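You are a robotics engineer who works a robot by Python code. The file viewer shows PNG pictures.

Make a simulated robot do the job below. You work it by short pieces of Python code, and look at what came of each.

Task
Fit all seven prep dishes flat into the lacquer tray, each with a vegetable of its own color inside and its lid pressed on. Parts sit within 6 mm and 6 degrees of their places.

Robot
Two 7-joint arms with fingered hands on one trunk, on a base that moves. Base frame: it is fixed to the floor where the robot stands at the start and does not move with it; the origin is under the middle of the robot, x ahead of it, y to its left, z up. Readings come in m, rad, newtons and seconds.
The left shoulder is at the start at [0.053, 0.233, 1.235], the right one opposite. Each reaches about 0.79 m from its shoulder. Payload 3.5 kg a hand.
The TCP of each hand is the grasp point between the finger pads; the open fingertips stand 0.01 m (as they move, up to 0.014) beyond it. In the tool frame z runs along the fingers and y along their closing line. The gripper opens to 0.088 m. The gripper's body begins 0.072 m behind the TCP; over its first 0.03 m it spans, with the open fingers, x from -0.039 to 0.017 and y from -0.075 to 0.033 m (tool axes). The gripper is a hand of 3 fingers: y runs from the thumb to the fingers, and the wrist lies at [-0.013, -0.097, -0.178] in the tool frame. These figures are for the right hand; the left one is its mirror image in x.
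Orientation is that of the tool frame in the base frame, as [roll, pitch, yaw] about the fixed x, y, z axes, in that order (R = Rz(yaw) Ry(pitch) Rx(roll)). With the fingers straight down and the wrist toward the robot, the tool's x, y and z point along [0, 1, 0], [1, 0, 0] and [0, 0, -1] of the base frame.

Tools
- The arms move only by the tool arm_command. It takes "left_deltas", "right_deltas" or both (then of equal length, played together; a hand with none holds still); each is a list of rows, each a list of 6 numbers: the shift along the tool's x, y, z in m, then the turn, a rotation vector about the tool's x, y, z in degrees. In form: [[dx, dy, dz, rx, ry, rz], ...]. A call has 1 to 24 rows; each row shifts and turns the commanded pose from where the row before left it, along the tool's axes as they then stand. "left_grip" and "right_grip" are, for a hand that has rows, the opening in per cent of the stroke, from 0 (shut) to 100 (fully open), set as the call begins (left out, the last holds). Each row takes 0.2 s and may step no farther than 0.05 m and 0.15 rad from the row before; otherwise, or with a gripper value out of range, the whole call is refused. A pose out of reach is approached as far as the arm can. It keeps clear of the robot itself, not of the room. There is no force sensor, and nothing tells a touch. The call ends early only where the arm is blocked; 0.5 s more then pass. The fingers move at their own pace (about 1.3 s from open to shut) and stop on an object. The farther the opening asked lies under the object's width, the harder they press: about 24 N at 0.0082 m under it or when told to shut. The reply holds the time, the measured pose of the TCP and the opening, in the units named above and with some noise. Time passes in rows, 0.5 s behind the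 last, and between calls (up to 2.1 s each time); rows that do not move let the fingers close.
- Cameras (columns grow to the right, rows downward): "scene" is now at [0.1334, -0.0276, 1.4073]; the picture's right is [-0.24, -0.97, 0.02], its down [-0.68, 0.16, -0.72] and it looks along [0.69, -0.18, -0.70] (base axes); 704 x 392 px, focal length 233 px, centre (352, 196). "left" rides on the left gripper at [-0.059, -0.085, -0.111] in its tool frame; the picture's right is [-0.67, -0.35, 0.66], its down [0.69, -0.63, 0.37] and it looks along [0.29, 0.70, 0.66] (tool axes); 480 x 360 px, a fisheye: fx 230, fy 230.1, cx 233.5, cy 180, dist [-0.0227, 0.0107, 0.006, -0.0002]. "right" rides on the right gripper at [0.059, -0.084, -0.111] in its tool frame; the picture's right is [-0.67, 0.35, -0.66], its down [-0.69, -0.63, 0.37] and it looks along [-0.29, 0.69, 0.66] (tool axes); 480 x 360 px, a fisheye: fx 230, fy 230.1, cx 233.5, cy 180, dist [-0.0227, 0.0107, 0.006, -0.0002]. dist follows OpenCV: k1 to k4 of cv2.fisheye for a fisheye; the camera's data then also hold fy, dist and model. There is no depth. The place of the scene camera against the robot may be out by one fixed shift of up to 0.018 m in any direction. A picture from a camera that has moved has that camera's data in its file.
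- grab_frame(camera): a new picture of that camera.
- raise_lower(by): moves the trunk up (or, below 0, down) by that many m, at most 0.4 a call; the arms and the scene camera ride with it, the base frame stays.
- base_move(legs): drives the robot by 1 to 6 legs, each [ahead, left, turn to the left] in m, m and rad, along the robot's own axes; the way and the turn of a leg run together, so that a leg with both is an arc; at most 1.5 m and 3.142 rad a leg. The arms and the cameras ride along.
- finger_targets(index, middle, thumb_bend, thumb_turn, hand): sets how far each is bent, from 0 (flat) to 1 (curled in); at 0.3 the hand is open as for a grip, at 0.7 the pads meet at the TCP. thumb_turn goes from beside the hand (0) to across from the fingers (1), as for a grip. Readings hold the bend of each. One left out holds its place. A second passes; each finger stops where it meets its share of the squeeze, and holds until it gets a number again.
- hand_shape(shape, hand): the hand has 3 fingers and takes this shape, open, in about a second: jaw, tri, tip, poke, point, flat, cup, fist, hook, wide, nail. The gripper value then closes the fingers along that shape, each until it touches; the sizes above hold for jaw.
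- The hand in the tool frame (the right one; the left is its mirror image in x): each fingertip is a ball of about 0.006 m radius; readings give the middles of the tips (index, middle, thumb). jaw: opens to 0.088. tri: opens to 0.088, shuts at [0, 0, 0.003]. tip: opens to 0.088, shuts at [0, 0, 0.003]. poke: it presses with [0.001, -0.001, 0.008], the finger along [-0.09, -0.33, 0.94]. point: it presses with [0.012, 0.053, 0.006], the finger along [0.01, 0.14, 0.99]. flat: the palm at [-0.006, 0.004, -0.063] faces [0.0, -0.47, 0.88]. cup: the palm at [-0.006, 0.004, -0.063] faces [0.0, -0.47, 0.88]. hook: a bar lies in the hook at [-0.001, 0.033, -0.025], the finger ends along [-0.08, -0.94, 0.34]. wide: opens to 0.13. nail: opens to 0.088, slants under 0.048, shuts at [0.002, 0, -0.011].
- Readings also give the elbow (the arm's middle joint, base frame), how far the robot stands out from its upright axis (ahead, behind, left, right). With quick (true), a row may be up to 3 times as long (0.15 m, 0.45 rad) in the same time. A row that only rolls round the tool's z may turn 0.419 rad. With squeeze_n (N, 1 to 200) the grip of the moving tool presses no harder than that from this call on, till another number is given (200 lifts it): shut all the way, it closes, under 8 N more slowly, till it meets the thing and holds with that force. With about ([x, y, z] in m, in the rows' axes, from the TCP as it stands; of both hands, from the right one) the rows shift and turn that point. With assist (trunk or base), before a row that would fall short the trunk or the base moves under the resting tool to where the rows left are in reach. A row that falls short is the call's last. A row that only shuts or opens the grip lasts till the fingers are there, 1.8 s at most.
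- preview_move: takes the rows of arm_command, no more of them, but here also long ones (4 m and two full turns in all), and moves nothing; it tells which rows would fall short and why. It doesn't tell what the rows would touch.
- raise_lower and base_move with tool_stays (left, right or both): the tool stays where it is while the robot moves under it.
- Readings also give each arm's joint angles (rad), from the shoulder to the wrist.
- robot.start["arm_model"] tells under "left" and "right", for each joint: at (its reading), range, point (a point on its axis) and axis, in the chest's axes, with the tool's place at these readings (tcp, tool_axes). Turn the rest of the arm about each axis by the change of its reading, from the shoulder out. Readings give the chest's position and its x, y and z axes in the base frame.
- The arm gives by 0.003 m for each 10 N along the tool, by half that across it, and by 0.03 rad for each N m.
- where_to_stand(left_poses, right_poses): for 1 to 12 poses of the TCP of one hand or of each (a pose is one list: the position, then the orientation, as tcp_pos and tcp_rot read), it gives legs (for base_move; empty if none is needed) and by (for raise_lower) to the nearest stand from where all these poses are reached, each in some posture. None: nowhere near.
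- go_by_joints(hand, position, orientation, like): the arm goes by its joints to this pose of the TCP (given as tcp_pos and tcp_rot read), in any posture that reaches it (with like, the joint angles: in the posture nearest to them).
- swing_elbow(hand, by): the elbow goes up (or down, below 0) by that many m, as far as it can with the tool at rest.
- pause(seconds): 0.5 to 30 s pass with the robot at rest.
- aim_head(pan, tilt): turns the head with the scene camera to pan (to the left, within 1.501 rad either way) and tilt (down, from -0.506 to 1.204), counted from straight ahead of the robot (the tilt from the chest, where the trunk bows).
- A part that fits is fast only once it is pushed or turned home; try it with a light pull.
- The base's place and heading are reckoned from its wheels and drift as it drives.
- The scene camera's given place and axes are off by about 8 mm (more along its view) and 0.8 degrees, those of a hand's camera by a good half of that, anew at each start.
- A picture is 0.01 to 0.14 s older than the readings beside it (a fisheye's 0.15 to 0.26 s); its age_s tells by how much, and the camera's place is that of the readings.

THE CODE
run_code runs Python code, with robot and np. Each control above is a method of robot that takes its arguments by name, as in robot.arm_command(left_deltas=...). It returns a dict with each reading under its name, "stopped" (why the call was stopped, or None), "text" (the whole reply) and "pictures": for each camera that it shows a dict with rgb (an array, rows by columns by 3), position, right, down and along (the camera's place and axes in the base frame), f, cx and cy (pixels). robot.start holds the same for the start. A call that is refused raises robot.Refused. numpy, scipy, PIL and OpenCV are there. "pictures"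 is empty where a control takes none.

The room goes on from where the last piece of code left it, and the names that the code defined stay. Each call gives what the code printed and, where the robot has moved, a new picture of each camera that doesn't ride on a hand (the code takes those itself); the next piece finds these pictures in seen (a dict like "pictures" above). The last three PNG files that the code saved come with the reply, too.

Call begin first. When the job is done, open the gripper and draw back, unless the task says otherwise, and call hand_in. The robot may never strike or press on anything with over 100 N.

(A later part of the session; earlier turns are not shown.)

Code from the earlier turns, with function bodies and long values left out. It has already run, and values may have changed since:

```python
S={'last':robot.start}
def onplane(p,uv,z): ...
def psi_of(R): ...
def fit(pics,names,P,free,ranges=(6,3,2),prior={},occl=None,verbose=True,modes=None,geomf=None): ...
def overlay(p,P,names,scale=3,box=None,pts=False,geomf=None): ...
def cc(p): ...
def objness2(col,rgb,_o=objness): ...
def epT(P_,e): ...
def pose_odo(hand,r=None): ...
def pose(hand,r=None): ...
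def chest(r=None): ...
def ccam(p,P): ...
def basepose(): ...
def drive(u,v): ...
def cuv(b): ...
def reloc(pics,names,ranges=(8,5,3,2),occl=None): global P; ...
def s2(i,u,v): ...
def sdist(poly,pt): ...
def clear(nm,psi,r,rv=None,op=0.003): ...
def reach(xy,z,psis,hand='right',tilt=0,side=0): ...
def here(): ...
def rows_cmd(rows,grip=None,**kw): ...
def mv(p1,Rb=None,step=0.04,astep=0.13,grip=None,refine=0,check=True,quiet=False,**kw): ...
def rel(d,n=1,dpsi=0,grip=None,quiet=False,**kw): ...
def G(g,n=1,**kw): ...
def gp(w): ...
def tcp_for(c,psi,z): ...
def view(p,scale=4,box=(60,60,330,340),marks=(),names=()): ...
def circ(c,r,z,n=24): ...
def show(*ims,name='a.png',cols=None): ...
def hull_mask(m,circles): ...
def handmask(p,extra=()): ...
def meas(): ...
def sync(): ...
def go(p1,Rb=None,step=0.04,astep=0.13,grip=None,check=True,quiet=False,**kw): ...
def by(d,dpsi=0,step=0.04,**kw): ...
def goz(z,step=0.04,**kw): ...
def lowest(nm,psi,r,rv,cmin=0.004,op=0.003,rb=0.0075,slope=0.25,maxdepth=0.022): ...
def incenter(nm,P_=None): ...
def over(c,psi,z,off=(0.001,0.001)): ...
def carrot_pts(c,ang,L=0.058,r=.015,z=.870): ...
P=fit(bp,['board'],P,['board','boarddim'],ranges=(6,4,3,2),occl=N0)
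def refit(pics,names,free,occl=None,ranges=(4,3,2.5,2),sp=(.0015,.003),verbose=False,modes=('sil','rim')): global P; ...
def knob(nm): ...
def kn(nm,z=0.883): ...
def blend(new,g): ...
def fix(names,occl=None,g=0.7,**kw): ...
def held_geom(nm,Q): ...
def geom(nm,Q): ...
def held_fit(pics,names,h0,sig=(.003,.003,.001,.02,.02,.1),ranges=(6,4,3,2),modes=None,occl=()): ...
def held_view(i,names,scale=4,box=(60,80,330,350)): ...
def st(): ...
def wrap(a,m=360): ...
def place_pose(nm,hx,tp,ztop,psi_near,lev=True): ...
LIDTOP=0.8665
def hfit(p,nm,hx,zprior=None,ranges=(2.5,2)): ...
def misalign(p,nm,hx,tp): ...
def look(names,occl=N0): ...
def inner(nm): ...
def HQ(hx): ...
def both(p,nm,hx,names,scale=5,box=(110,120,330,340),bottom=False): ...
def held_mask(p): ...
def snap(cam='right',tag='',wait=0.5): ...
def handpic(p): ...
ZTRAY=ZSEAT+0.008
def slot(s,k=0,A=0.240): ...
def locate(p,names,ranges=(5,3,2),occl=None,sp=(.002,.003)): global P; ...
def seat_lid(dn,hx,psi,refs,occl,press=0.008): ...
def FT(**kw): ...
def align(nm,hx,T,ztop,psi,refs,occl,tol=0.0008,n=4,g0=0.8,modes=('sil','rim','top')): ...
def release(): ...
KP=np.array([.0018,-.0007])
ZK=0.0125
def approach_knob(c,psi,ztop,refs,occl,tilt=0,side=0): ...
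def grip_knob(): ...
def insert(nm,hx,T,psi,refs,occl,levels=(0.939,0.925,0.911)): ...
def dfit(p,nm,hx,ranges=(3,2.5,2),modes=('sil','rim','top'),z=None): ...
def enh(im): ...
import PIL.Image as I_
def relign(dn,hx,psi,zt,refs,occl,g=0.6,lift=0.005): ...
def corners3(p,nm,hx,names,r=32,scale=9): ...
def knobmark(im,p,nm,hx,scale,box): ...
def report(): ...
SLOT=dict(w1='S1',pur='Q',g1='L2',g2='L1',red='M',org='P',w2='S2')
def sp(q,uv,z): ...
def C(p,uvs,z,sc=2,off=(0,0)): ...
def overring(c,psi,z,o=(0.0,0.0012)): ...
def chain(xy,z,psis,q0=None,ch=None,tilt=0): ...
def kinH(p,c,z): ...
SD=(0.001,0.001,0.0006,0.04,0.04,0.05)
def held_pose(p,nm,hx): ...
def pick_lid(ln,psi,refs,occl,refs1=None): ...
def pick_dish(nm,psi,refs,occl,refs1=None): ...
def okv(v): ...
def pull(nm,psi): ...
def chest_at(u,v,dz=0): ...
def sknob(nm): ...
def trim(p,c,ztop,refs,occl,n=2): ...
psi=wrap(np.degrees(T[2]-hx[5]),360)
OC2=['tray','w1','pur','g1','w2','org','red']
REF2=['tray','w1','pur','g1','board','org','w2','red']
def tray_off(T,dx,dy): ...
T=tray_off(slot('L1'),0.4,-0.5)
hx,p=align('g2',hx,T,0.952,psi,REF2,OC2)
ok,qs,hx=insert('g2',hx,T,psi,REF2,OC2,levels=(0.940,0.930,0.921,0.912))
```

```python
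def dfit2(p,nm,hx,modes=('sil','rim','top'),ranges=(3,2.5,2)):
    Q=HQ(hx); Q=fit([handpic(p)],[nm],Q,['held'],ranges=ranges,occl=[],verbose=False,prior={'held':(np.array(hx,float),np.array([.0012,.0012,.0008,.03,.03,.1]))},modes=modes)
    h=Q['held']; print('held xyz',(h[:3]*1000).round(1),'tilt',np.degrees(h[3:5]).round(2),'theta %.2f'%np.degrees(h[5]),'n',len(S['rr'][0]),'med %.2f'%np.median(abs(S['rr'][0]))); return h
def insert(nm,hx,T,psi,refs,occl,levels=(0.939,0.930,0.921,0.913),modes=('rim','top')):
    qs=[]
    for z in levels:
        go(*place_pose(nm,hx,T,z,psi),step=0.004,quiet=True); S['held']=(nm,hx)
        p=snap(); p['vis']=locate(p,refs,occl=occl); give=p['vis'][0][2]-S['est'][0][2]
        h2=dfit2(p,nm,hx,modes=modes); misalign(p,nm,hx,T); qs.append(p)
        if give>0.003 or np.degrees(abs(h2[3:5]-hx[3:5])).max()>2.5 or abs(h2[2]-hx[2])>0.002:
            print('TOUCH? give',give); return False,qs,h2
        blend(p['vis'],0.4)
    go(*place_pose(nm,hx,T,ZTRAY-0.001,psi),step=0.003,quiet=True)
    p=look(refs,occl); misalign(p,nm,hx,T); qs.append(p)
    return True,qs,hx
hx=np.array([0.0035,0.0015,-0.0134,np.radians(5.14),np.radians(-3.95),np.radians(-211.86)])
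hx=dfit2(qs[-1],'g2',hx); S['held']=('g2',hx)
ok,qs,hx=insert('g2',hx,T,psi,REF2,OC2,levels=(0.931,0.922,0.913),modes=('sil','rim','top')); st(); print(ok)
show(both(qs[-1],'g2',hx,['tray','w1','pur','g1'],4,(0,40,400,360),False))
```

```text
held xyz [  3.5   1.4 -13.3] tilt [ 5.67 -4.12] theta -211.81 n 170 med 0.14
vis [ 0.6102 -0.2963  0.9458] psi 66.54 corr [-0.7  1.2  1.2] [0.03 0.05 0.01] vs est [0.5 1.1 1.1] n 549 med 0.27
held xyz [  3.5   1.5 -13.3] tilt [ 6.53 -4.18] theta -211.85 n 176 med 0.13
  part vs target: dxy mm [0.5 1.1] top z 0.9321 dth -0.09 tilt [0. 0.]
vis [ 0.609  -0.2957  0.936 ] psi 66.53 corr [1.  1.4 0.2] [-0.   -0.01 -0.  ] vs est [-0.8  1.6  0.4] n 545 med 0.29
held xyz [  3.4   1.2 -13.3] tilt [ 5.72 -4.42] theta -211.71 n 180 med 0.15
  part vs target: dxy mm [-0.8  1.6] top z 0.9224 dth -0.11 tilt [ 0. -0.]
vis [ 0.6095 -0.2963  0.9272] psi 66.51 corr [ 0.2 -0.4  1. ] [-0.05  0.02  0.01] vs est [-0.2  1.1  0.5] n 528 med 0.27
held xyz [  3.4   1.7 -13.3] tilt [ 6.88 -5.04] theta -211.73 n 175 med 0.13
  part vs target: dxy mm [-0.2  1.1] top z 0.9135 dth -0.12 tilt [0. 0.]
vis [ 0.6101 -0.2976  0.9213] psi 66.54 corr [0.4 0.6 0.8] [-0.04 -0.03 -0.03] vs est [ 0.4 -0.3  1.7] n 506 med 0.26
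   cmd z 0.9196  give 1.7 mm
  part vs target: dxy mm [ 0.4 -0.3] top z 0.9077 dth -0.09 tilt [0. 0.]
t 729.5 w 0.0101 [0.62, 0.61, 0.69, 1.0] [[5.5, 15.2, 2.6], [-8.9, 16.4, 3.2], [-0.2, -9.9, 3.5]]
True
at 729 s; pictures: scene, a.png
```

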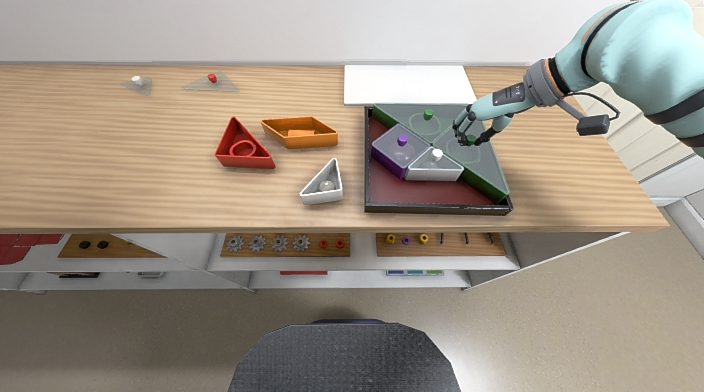

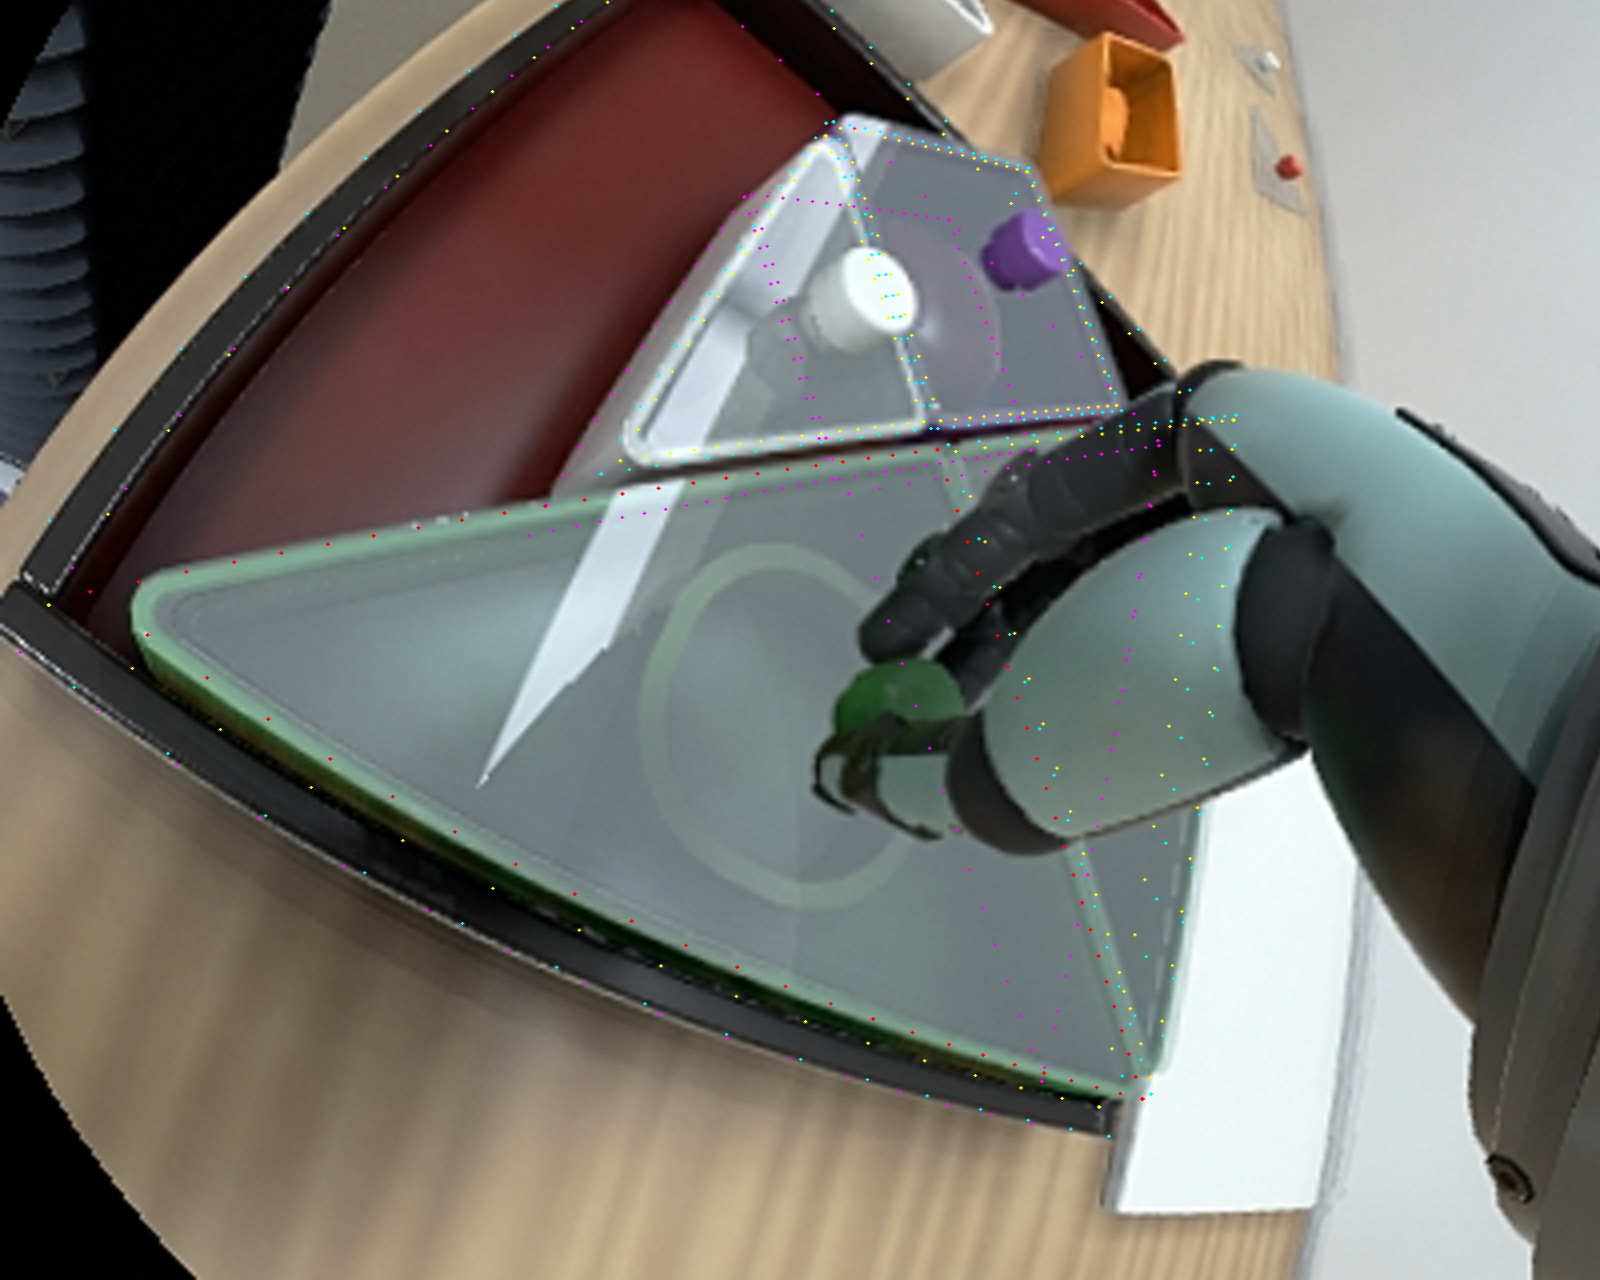

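```python
release(); by([0,0,0.04],quiet=True)
OC=['tray','w1','pur','g1','g2','w2','org','red']; REF=['tray','w1','pur','g1','g2','board','org','w2','red']
def survey(free,poses,refs=None,occl=None):
    refs=refs or REF; occl=occl or OC; ps=[]
    for c,psi in poses:
        go(*over(c,psi,1.0),grip=gp(0.05),quiet=True); ps.append(fix([r for r in refs if r not in free[:1]],occl=occl,g=0.8))
    refit(ps,refs,free,occl=occl,modes=('sil','rim','top')); report(); return ps
ps=survey(['g2','g1','pur','w1','tray'],[((0.66,-0.24),50),((0.68,-0.29),-10)])
show(*[view(q,2,(0,0,480,360),names=['g1','g2','tray','pur','w1']) for q in ps])
```

```text
t 730.7 w 0.0267 [0.6, 0.61, 0.58, 1.0] [[6.0, 17.5, 3.2], [-8.9, 16.4, 3.2], [-3.2, -24.2, 3.3]]
t 731.6 w 0.0334 [0.56, 0.55, 0.53, 1.0] [[5.5, 22.3, 2.1], [-8.9, 21.6, 4.4], [-4.6, -26.1, 2.9]]
vis [ 0.6582 -0.2383  1.    ] psi 50.00 corr [-1.  -0.  -0.7] [ 0.07  0.19 -0.05] vs est [-1.2  0.1 -0.6] n 699 med 0.25
vis [ 0.6814 -0.289   0.9982] psi -9.81 corr [-1.   0.8 -0.1] [0.14 0.07 0.02] vs est [-0.8  0.4 -2. ] n 237 med 0.25
g2 [ 0.6094 -0.3035 -2.5304] moved [0.4 0.9] -0.0 deg sd [0.5 0.4 2.7]
g1 [ 0.7016 -0.2392 -0.9629] moved [-0.6  0.7] 0.0 deg sd [0.5 0.4 2.5]
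pur [ 0.6315 -0.1667  0.6055] moved [-0.8  0.5] -0.6 deg sd [0.4 0.4 6.9]
w1 [ 0.5827 -0.2181  2.1864] moved [-0.5  0.8] -0.4 deg sd [0.4 0.4 4.5]
tray [ 0.6227 -0.2252 -0.176 ] moved [ 0.2 -0.2] -0.1 deg sd [0.5 0.4 3.2]
n [903, 401] med [0.19, 0.13]
w1 S1 off (tray axes) mm [-0.7 -0. ] deg 0.4
pur Q off (tray axes) mm [-1.6 -0.8] deg -0.2
g1 L2 off (tray axes) mm [0.1 0. ] deg -0.1
g2 L1 off (tray axes) mm [0.6 0.6] deg 0.1
at 738 s; pictures: scene, a.png
```

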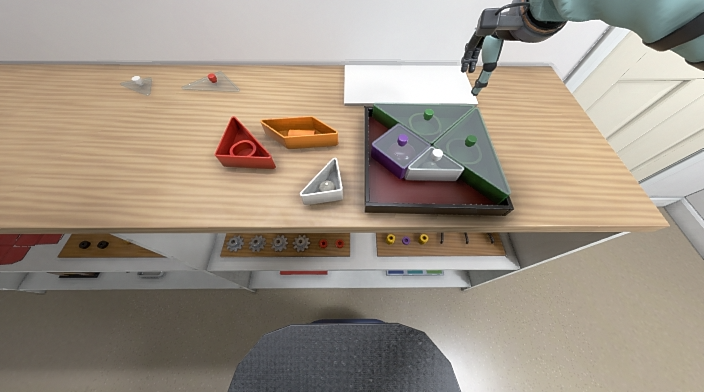

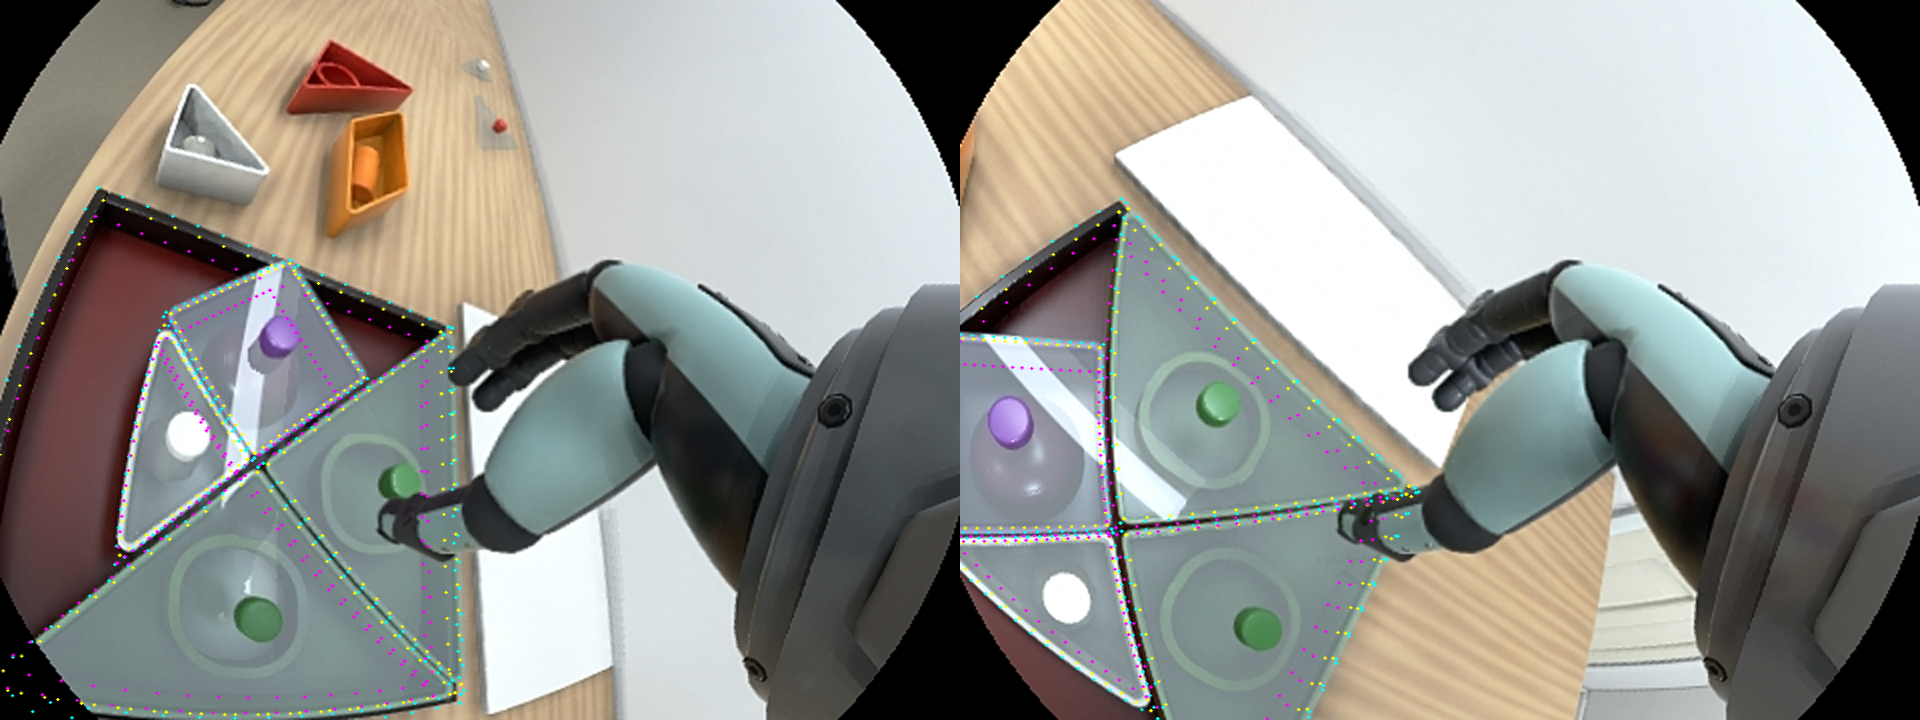

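```python
Z=dict(P)
for nm in ('org','red','w2'): Z[nm]=slot(SLOT[nm]); Z[nm+'_z']=np.array([0.008])
im=overlay(ps[0],Z,['org','red','w2','tray'],4)[240:1440,0:1200]; show(im)
q0=np.array([1.4,1.0,-1.2,1.7,1.5,-1.5,1.0])
print('lid_org',cuv(knob('lid_org')),chain(knob('lid_org'),0.879,range(15,91,15),q0=q0,ch=chest_at(0.37,0.80)))
print('org',cuv(knob('org')),chain(knob('org'),0.912,range(15,106,15),q0=q0,ch=chest_at(0.37,0.10)))
print('P',cuv(sknob('org')),chain(sknob('org'),0.92,range(15,106,15),q0=q0,ch=chest_at(0.37,0.10)))
print('P',cuv(sknob('org')),chain(sknob('org'),0.92,range(15,106,15),q0=q0,ch=chest_at(0.40,0.03)))
print('org',cuv(knob('org')),chain(knob('org'),0.912,range(15,106,15),q0=q0,ch=chest_at(0.40,0.03)))
```

```text
lid_org [-0.0998  0.6983] 15:2.2/1.05/0.3 30:2.2/1.04/0.3 45:2.1/1.04/0.4 60:2.0/1.03/0.5 75:1.9/1.03/0.6 90:1.8/1.02/0.7
org [-0.2089  0.0606] 15:1.7/1.07/0.8 30:1.7/1.06/0.8 45:1.6/1.05/0.9 60:1.5/1.04/1.0 75:1.3/1.03/0.8 90:1.1/1.03/0.7 105:0.9/1.03/0.6
P [-0.0606 -0.2326] 15:2.3/1.20/0.2 30:2.2/1.20/0.3 45:2.1/1.18/0.5 60:1.9/1.11/0.4 75:1.8/1.04/0.4 90:1.7/1.04/0.2 105:1.7/1.06/0.1
P [-0.0606 -0.2326] 15:2.3/1.13/0.2 30:2.2/1.12/0.3 45:2.1/1.10/0.4 60:2.0/1.06/0.5 75:1.9/1.04/0.5 90:1.8/1.03/0.3 105:1.7/1.04/0.2
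org [-0.2089  0.0606] 15:1.4/1.07/0.9 30:1.4/1.06/0.9 45:1.3/1.05/0.9 60:1.2/1.04/0.9 75:1.0/1.04/0.8 90:0.7/1.05/0.7 105:!
at 738 s; pictures: a.png
```

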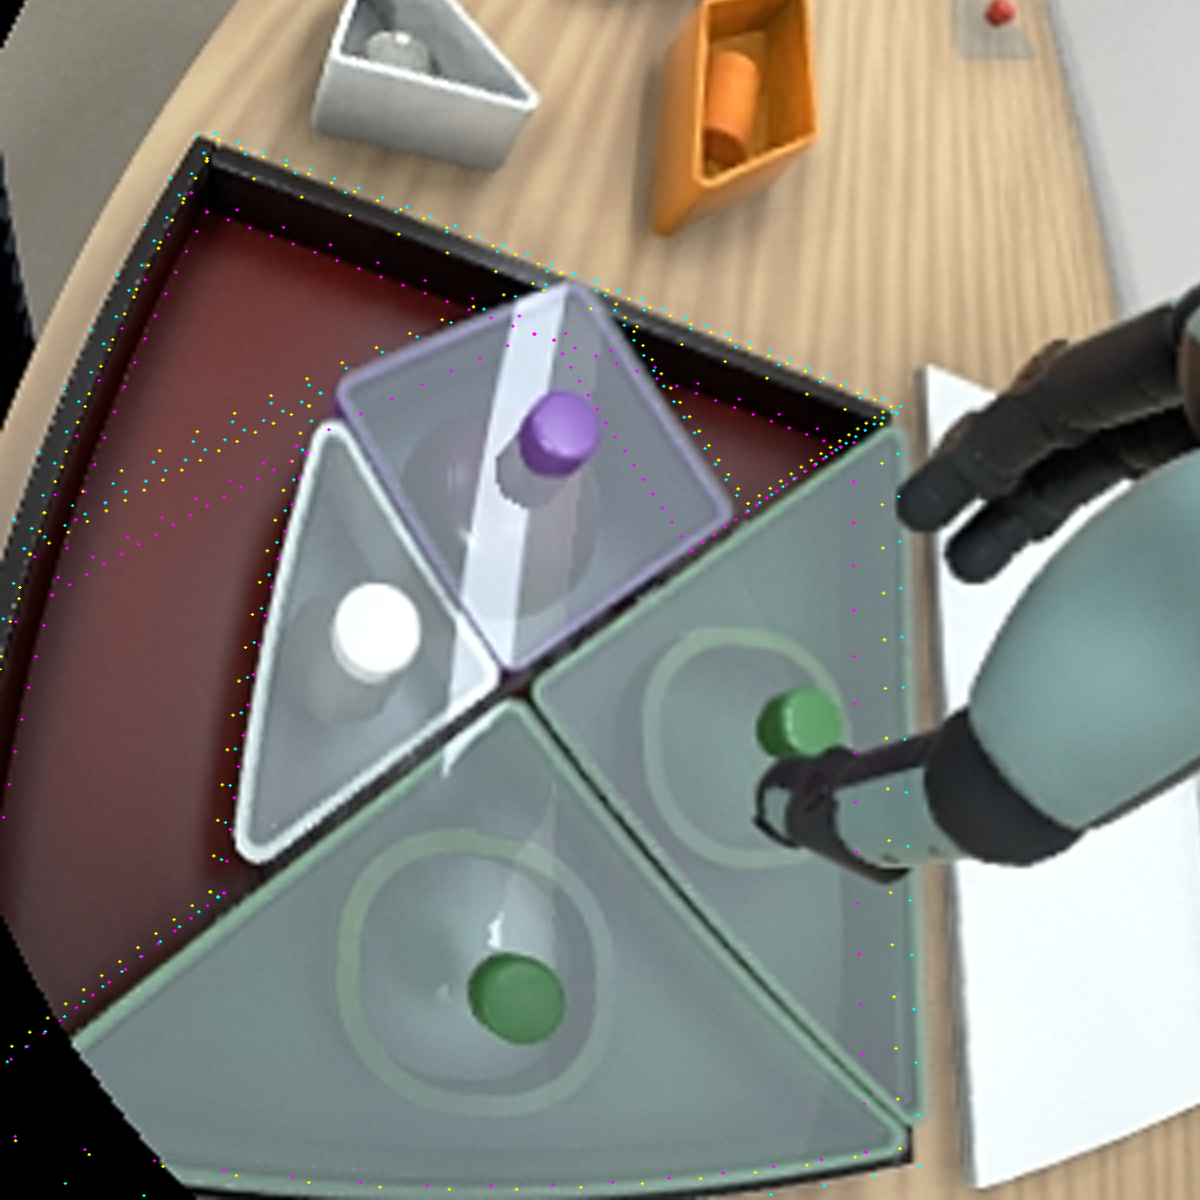

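```python
def handat(ahead,left,psi,z):
    b=basepose(); c,s_=np.cos(b[2]),np.sin(b[2]); return over(b[:2]+[c*ahead-s_*left,s_*ahead+c*left],psi,z)
go(*handat(0.52,-0.13,45,1.0),grip=gp(0.036),quiet=True)
r=drive(0.38,0.77); sync(); print(S['est'][0],psi_of(S['est'][1]))
pa=snap(); RL=['lid_org','lid_w2','lid_red','red']; OX=['red','org']
show(view(pa,3,(0,0,480,360),names=RL))
```

```text
legs [[-0.033, 0.811, 0.0]] now [0.3695 0.7708] -0.16926243795937443 stands out [0.568, 0.259, 0.563, 0.509]
[0.7415 0.6017 1.0037] 43.478686332642994
at 744 s; pictures: scene, a.png
```

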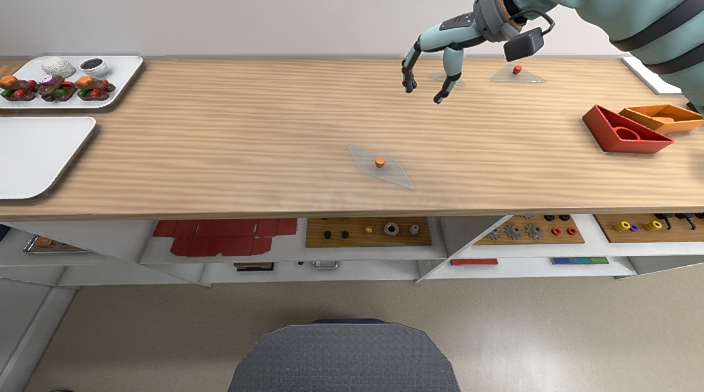

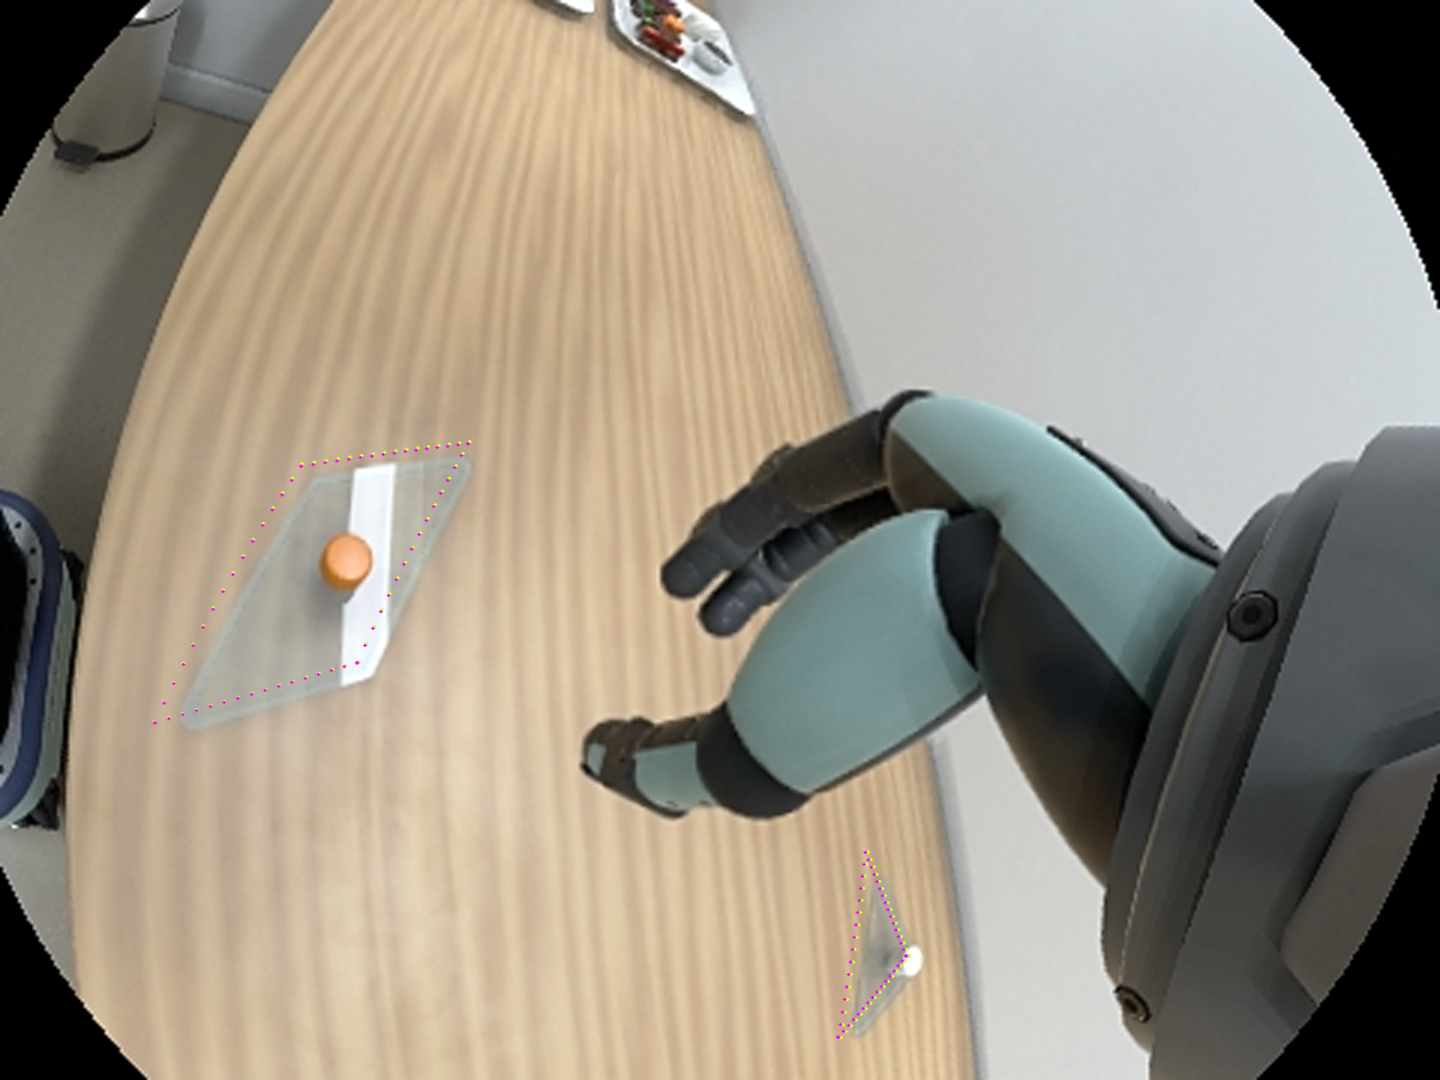

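```python
def shift_ep(p,pts):
    """pts: list of (uv, z, world xy): translate the epoch so that they agree"""
    k='ep%d'%p['epoch']; d=np.mean([np.array(w)[:2]-np.ravel(onplane(cc(p),uv,z))[:2] for uv,z,w in pts],0); P[k]=P[k]+np.r_[d,0]; print('shift mm',(d*1000).round(1))
def reloc2(pics,names,occl,ranges=(3,2.5,2)):
    global P
    k='ep%d'%pics[0]['epoch']; P=fit(pics,names,P,[k],ranges=ranges,occl=occl,verbose=False,modes=('sil','rim','grad'))
    print(k,P[k],'n',[len(r) for r in S['rr']],'med',[round(float(np.median(abs(r))),2) for r in S['rr']]); sync()
shift_ep(pa,[((347/3,557/3),LIDTOP+.017,knob('lid_org'))]); reloc2([pa],RL,OX); print(cuv(basepose()),basepose()[2])
a=view(pa,2,(0,0,480,360),names=RL)
psi=45
p,v=pick_lid('lid_org',psi,['lid_org','lid_w2'],OX)
p,v=trim(p,knob('lid_org'),LIDTOP,['lid_org','lid_w2'],OX)
show(a,view(p,3,(40,60,360,300),marks=[circ(knob('lid_org'),.009,LIDTOP+.017)],names=RL))
```

```text
shift mm [-4.3  6. ]
ep4 [0.0028 0.0114 0.0116] n [193] med [0.42]
[0.375  0.7772] -0.17435594596613715
go [0.704  0.6775 0.95  ] psi 45.0 read-err [-1.3  1.7 -1.7] [0.09 0.13 0.19] w 0.0364 elb 1.06
vis [0.7051 0.6802 0.9472] psi 45.34 corr [ 2.4  0.4 -1. ] [-0.04 -0.01  0.15] vs est [ 1.7  1.9 -2. ] n 161 med 0.23
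lid_org [0.7029 0.6753 0.9918] moved [-1.  -0.8] -0.5 deg sd [1.2 1.2 4.1]
n [162] med [0.19]
vis [0.7007 0.6733 0.9087] psi 44.71 corr [ 0.9  1.7 -0.6] [-0.15 -0.16 -0.01] vs est [-0.4 -1.2 -0.3] n 154 med 0.14
vis [0.7007 0.6737 0.8974] psi 44.68 corr [ 1.9  0.7 -0.1] [-0.12 -0.12  0.01] vs est [-0.5 -0.9  1.4] n 136 med 0.14
vis [0.702  0.6741 0.8793] psi 45.20 corr [ 0.7  0.3 -1.3] [-0.09 -0.07  0.  ] vs est [ 0.9 -0.5  0.3] n 94 med 0.10
knob in H [  1.5   0.2 -12.8]
knob in H [  1.5   0.2 -12.8]
at 750 s; pictures: scene, a.png
```

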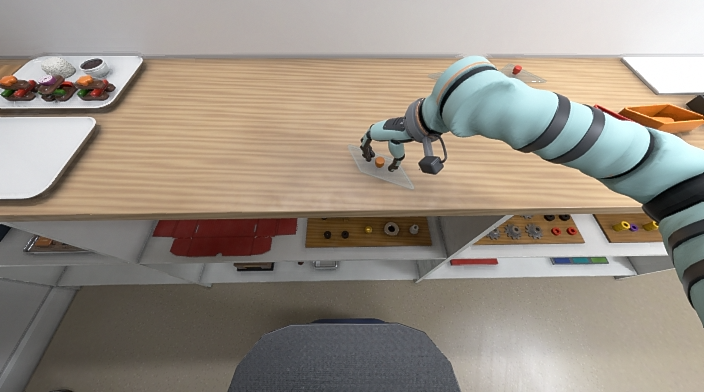

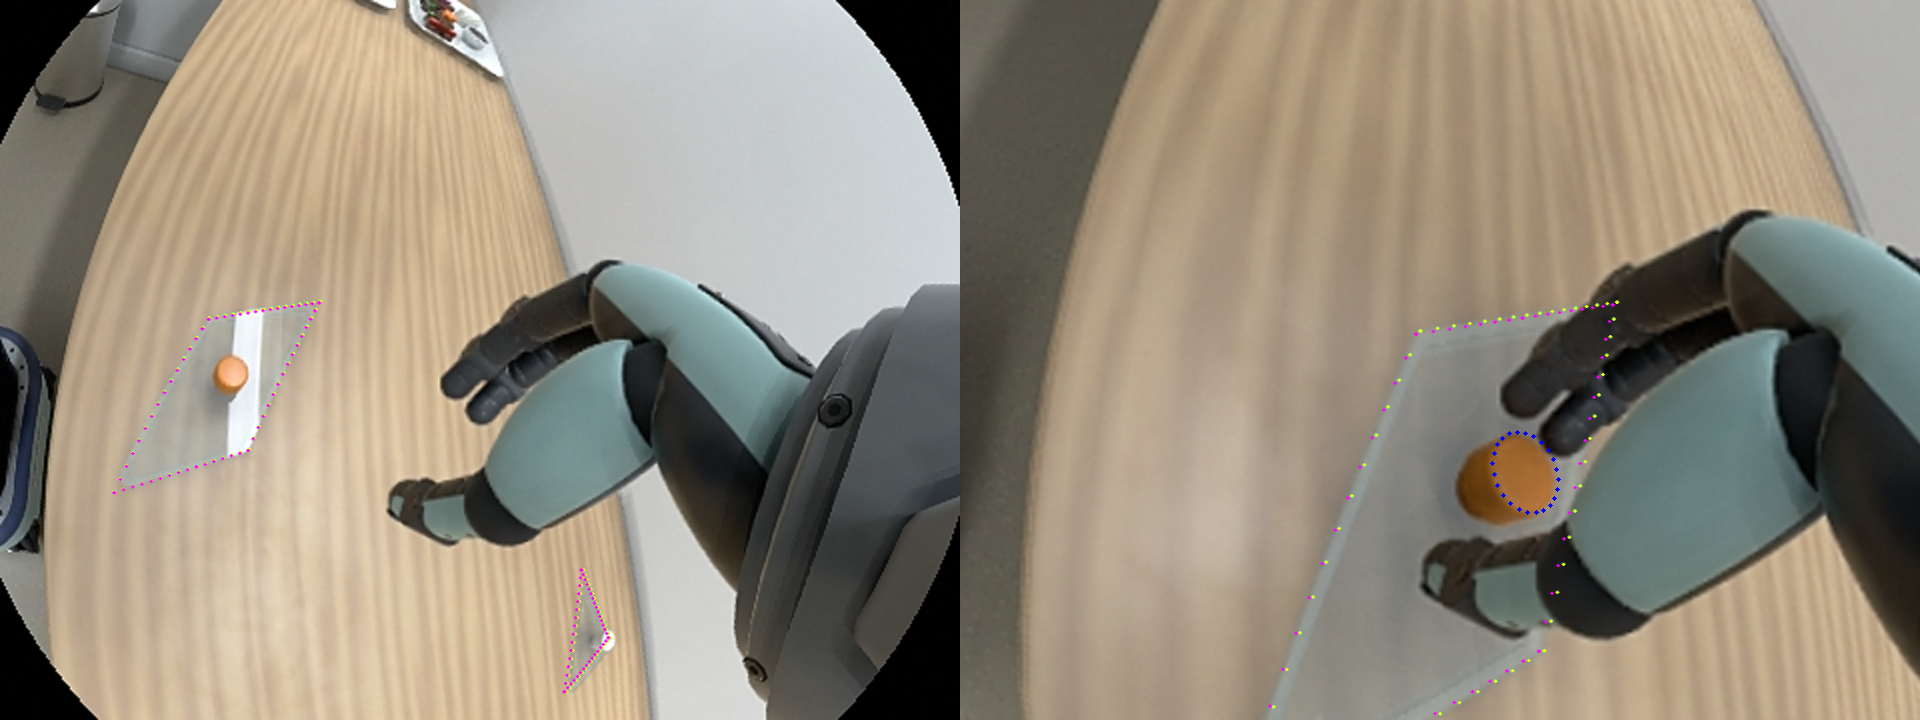

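```python
def lift_lid(ln,psi,z=0.96):
    grip_knob(); hx=np.array([*KP,-ZK,0,0,P[ln][2]-np.radians(psi)])
    p=snap(); hx=held_fit([p],[ln],hx,SD,ranges=(4,2.5,2),modes=('grad',))
    by([0,0,0.008],step=0.003,quiet=True); p=snap(); hx=held_fit([p],[ln],hx,SD,ranges=(5,3,2),modes=('grad',))
    goz(z,step=0.012,quiet=True); p=snap(); hx=held_fit([p],[ln],hx,SD,ranges=(4,2.5,2),modes=('grad',)); st(); return hx,p
hx,p=lift_lid('lid_org',psi,0.97)
show(both(p,'lid_org',hx,[],3,(60,80,380,360)))
```

```text
t 751.1 w 0.0237 [0.6, 0.6, 0.56, 1.0] [[5.5, 16.3, 3.2], [-9.5, 16.1, 3.0], [0.4, -20.8, 1.5]]
t 753.0 w 0.0106 [0.62, 0.63, 0.68, 1.0] [[6.2, 14.0, 3.5], [-10.1, 14.2, 4.2], [0.3, -11.3, 2.5]]
t 753.5 w 0.0106 [0.62, 0.63, 0.68, 1.0] [[6.2, 14.0, 3.5], [-10.1, 14.2, 4.2], [0.3, -11.3, 2.5]]
held xyz [  2.6  -0.2 -12.6] tilt [ 0.01 -0.32] theta 11.29 sd [0.37 0.28 0.51] [1.54 1.03 0.3 ] n [80] med [0.06]
held xyz [  2.6  -0.3 -12.7] tilt [-0.89  0.69] theta 11.17 sd [0.37 0.28 0.52] [1.58 1.01 0.28] n [80] med [0.08]
held xyz [  2.7  -0.5 -12.6] tilt [-0.98  0.6 ] theta 11.56 sd [0.38 0.29 0.51] [1.57 0.98 0.28] n [81] med [0.07]
t 757.7 w 0.0105 [0.62, 0.63, 0.68, 1.0] [[6.2, 14.0, 3.5], [-10.1, 14.2, 4.2], [-0.3, -9.4, 2.7]]
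at 758 s; pictures: scene, a.png
```

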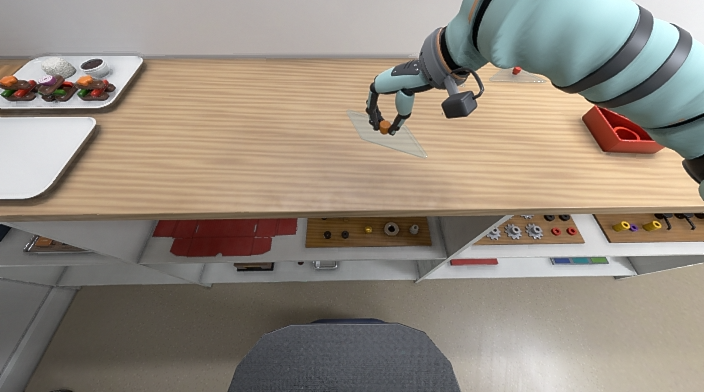

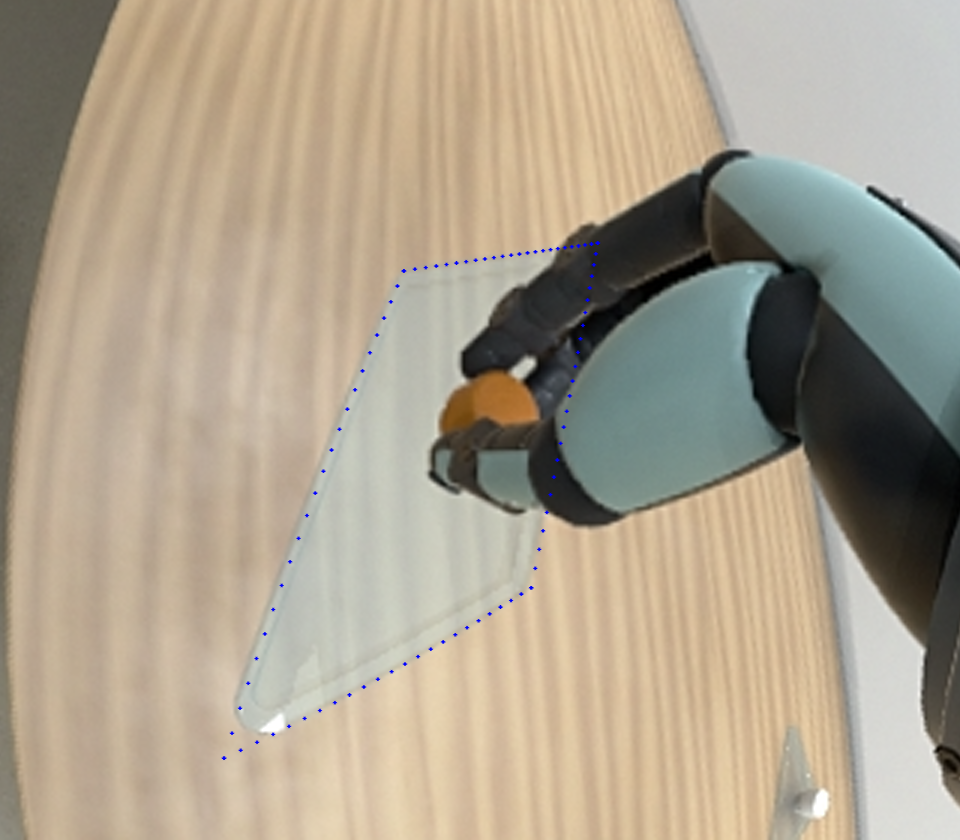

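```python
psi=wrap(np.degrees(P['org'][2]-hx[5])-75,180)+75; print(psi)
go(*handat(0.54,-0.12,psi,0.985),step=0.02,astep=0.08,quiet=True)
r=drive(0.385,0.10); sync(); print(S['est'][0],psi_of(S['est'][1]),r['right_elbow'])
S['held']=('lid_org',hx); pa=snap(); S['held']=None
reloc([pa],REF,occl=OC,ranges=(10,6,3,2)); sync(); print(cuv(basepose()),basepose()[2])
hx=held_fit([snap()],['lid_org'],hx,SD,ranges=(3,2),modes=('grad',))
show(both(pa,'lid_org',hx,REF,3,(0,0,480,360)))
```

```text
75.52898518663335
legs [[0.0, 0.0, 0.025], [-0.006, -0.674, 0.0]] now [0.3926 0.1059] -0.16835594596613715 stands out [0.593, 0.259, 0.563, 0.479]
[ 0.6402 -0.048   0.9865] 75.62922591304083 [0.392, -0.3053, 1.0688]
ep5 [0.0214 0.0158 0.0355] n [296] med [0.31]
[0.3764 0.1003] -0.14451966086164963
held xyz [  2.9  -0.5 -12.7] tilt [-0.45  0.97] theta 11.42 sd [0.4  0.29 0.52] [1.59 1.06 0.31] n [80] med [0.18]
at 765 s; pictures: scene, a.png
```

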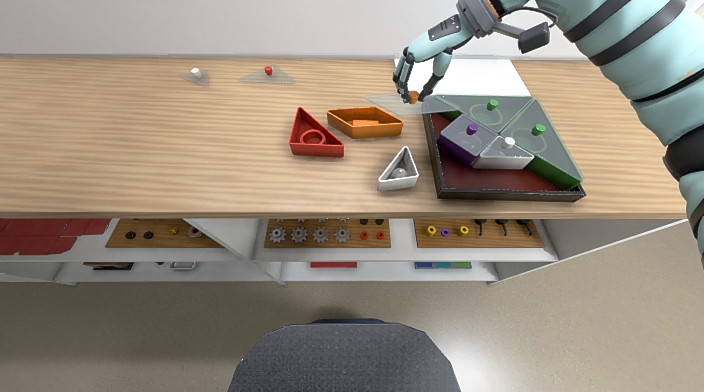

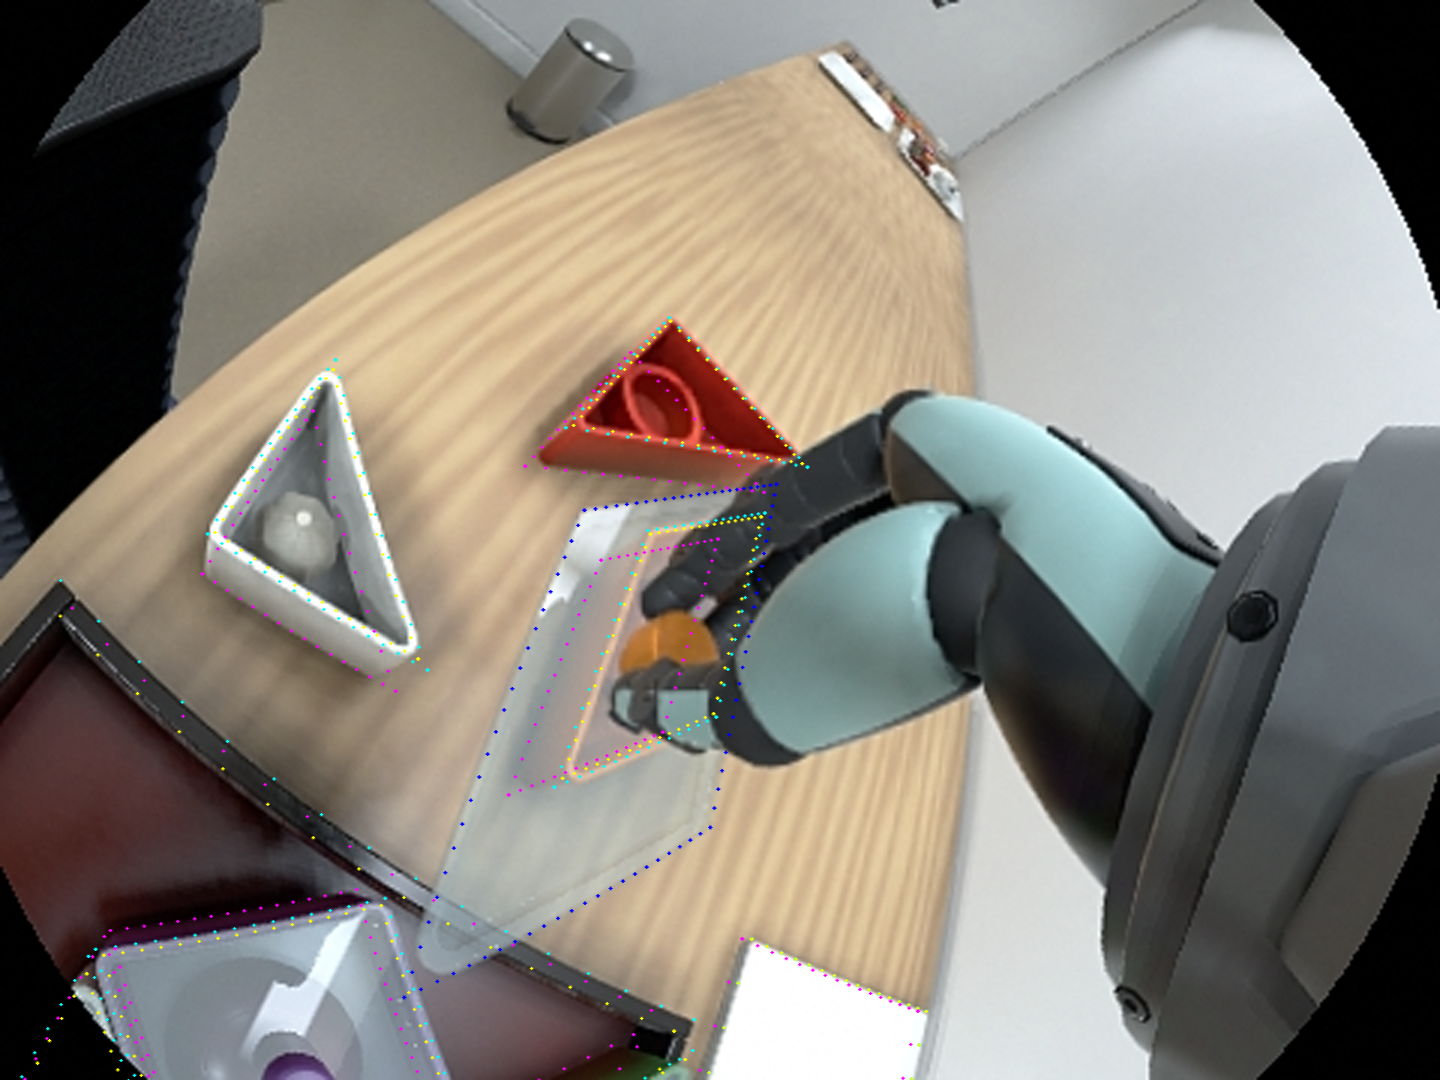

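```python
RO=['org','red','w2','tray','pur','board']
go(*over(knob('org')+[0.075,0.02],psi,0.955),step=0.02,quiet=True); S['held']=('lid_org',hx)
pg=fix(RO,occl=OC,g=0.8); S['held']=None; hx=held_fit([snap()],['lid_org'],hx,SD,ranges=(2.5,2),modes=('grad',))
refit([pg,pa],RO,['org','red','w2'],occl=OC)
a=both(pg,'lid_org',hx,RO,2,(0,0,480,360))
def hover_lid(dn,hx,psi,refs,occl):
    ln='lid_'+dn
    go(*place_pose(ln,hx,P[dn],0.918,psi),step=0.012,quiet=True); p=fix(refs,occl=occl,g=0.7); misalign(p,ln,hx,P[dn])
    for i in range(2):
        go(*place_pose(ln,hx,P[dn],0.9045,psi),step=0.004,quiet=True)
        p=fix(refs,occl=occl,g=0.5); h_=held_fit([p],[ln],hx,SD,ranges=(1.5,1.5),modes=('grad',)); misalign(p,ln,hx,P[dn])
    return p
p=hover_lid('org',hx,psi,RO,OC)
I_.fromarray(corners3(p,'lid_org',hx,['org'])).save('b.png'); show(a,both(p,'lid_org',hx,RO,3,(60,100,380,340)))
```

```text
vis [0.7919 0.05   0.9537] psi 75.63 corr [-1.2  2.   0.4] [-0.   -0.06 -0.07] vs est [-1.2  1.1 -1.1] n 280 med 0.30
held xyz [  2.6  -0.6 -12.7] tilt [-0.32  0.93] theta 11.87 sd [0.39 0.29 0.52] [1.57 0.98 0.29] n [81] med [0.14]
org [ 0.7195  0.0293 -1.6195] moved [ 1.  -0.1] 0.1 deg sd [0.7 0.8 3.6]
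red [ 0.694   0.1461 -1.7815] moved [-0.2 -0.5] -0.2 deg sd [0.7 0.8 4.6]
w2 [ 0.5777 -0.0132  0.0193] moved [-0.4 -0.2] 0.5 deg sd [0.4 0.4 6.4]
n [274, 294] med [0.22, 0.17]
vis [0.7187 0.0281 0.9305] psi 75.16 corr [-1.7  0.9  0.4] [0.04 0.02 0.02] vs est [-0.2  1.7 -0.1] n 233 med 0.25
  part vs target: dxy mm [0.3 1.4] top z 0.9179 dth -0.17 tilt [-0.1  0.1]
vis [0.7186 0.0277 0.9178] psi 75.17 corr [-0.3  1.9 -0.6] [0.   0.04 0.04] vs est [0.3 1.  0.7] n 222 med 0.22
held xyz [  2.2  -0.4 -12.7] tilt [-1.15  0.82] theta 11.96 sd [0.36 0.27 0.52] [1.58 0.96 0.28] n [81] med [0.06]
  part vs target: dxy mm [0.3 1. ] top z 0.9052 dth -0.16 tilt [-0.1  0.1]
vis [0.7186 0.0267 0.9175] psi 75.65 corr [-0.7  1.5 -0.7] [-0.02  0.05  0.04] vs est [ 0.3 -0.   0.3] n 228 med 0.23
held xyz [  2.3  -0.4 -12.7] tilt [-0.96  0.79] theta 11.92 sd [0.36 0.27 0.51] [1.52 0.96 0.28] n [81] med [0.06]
  part vs target: dxy mm [ 0.1 -0. ] top z 0.9048 dth 0.32 tilt [0.4 0. ]
at 774 s; pictures: scene, b.png, a.png
```

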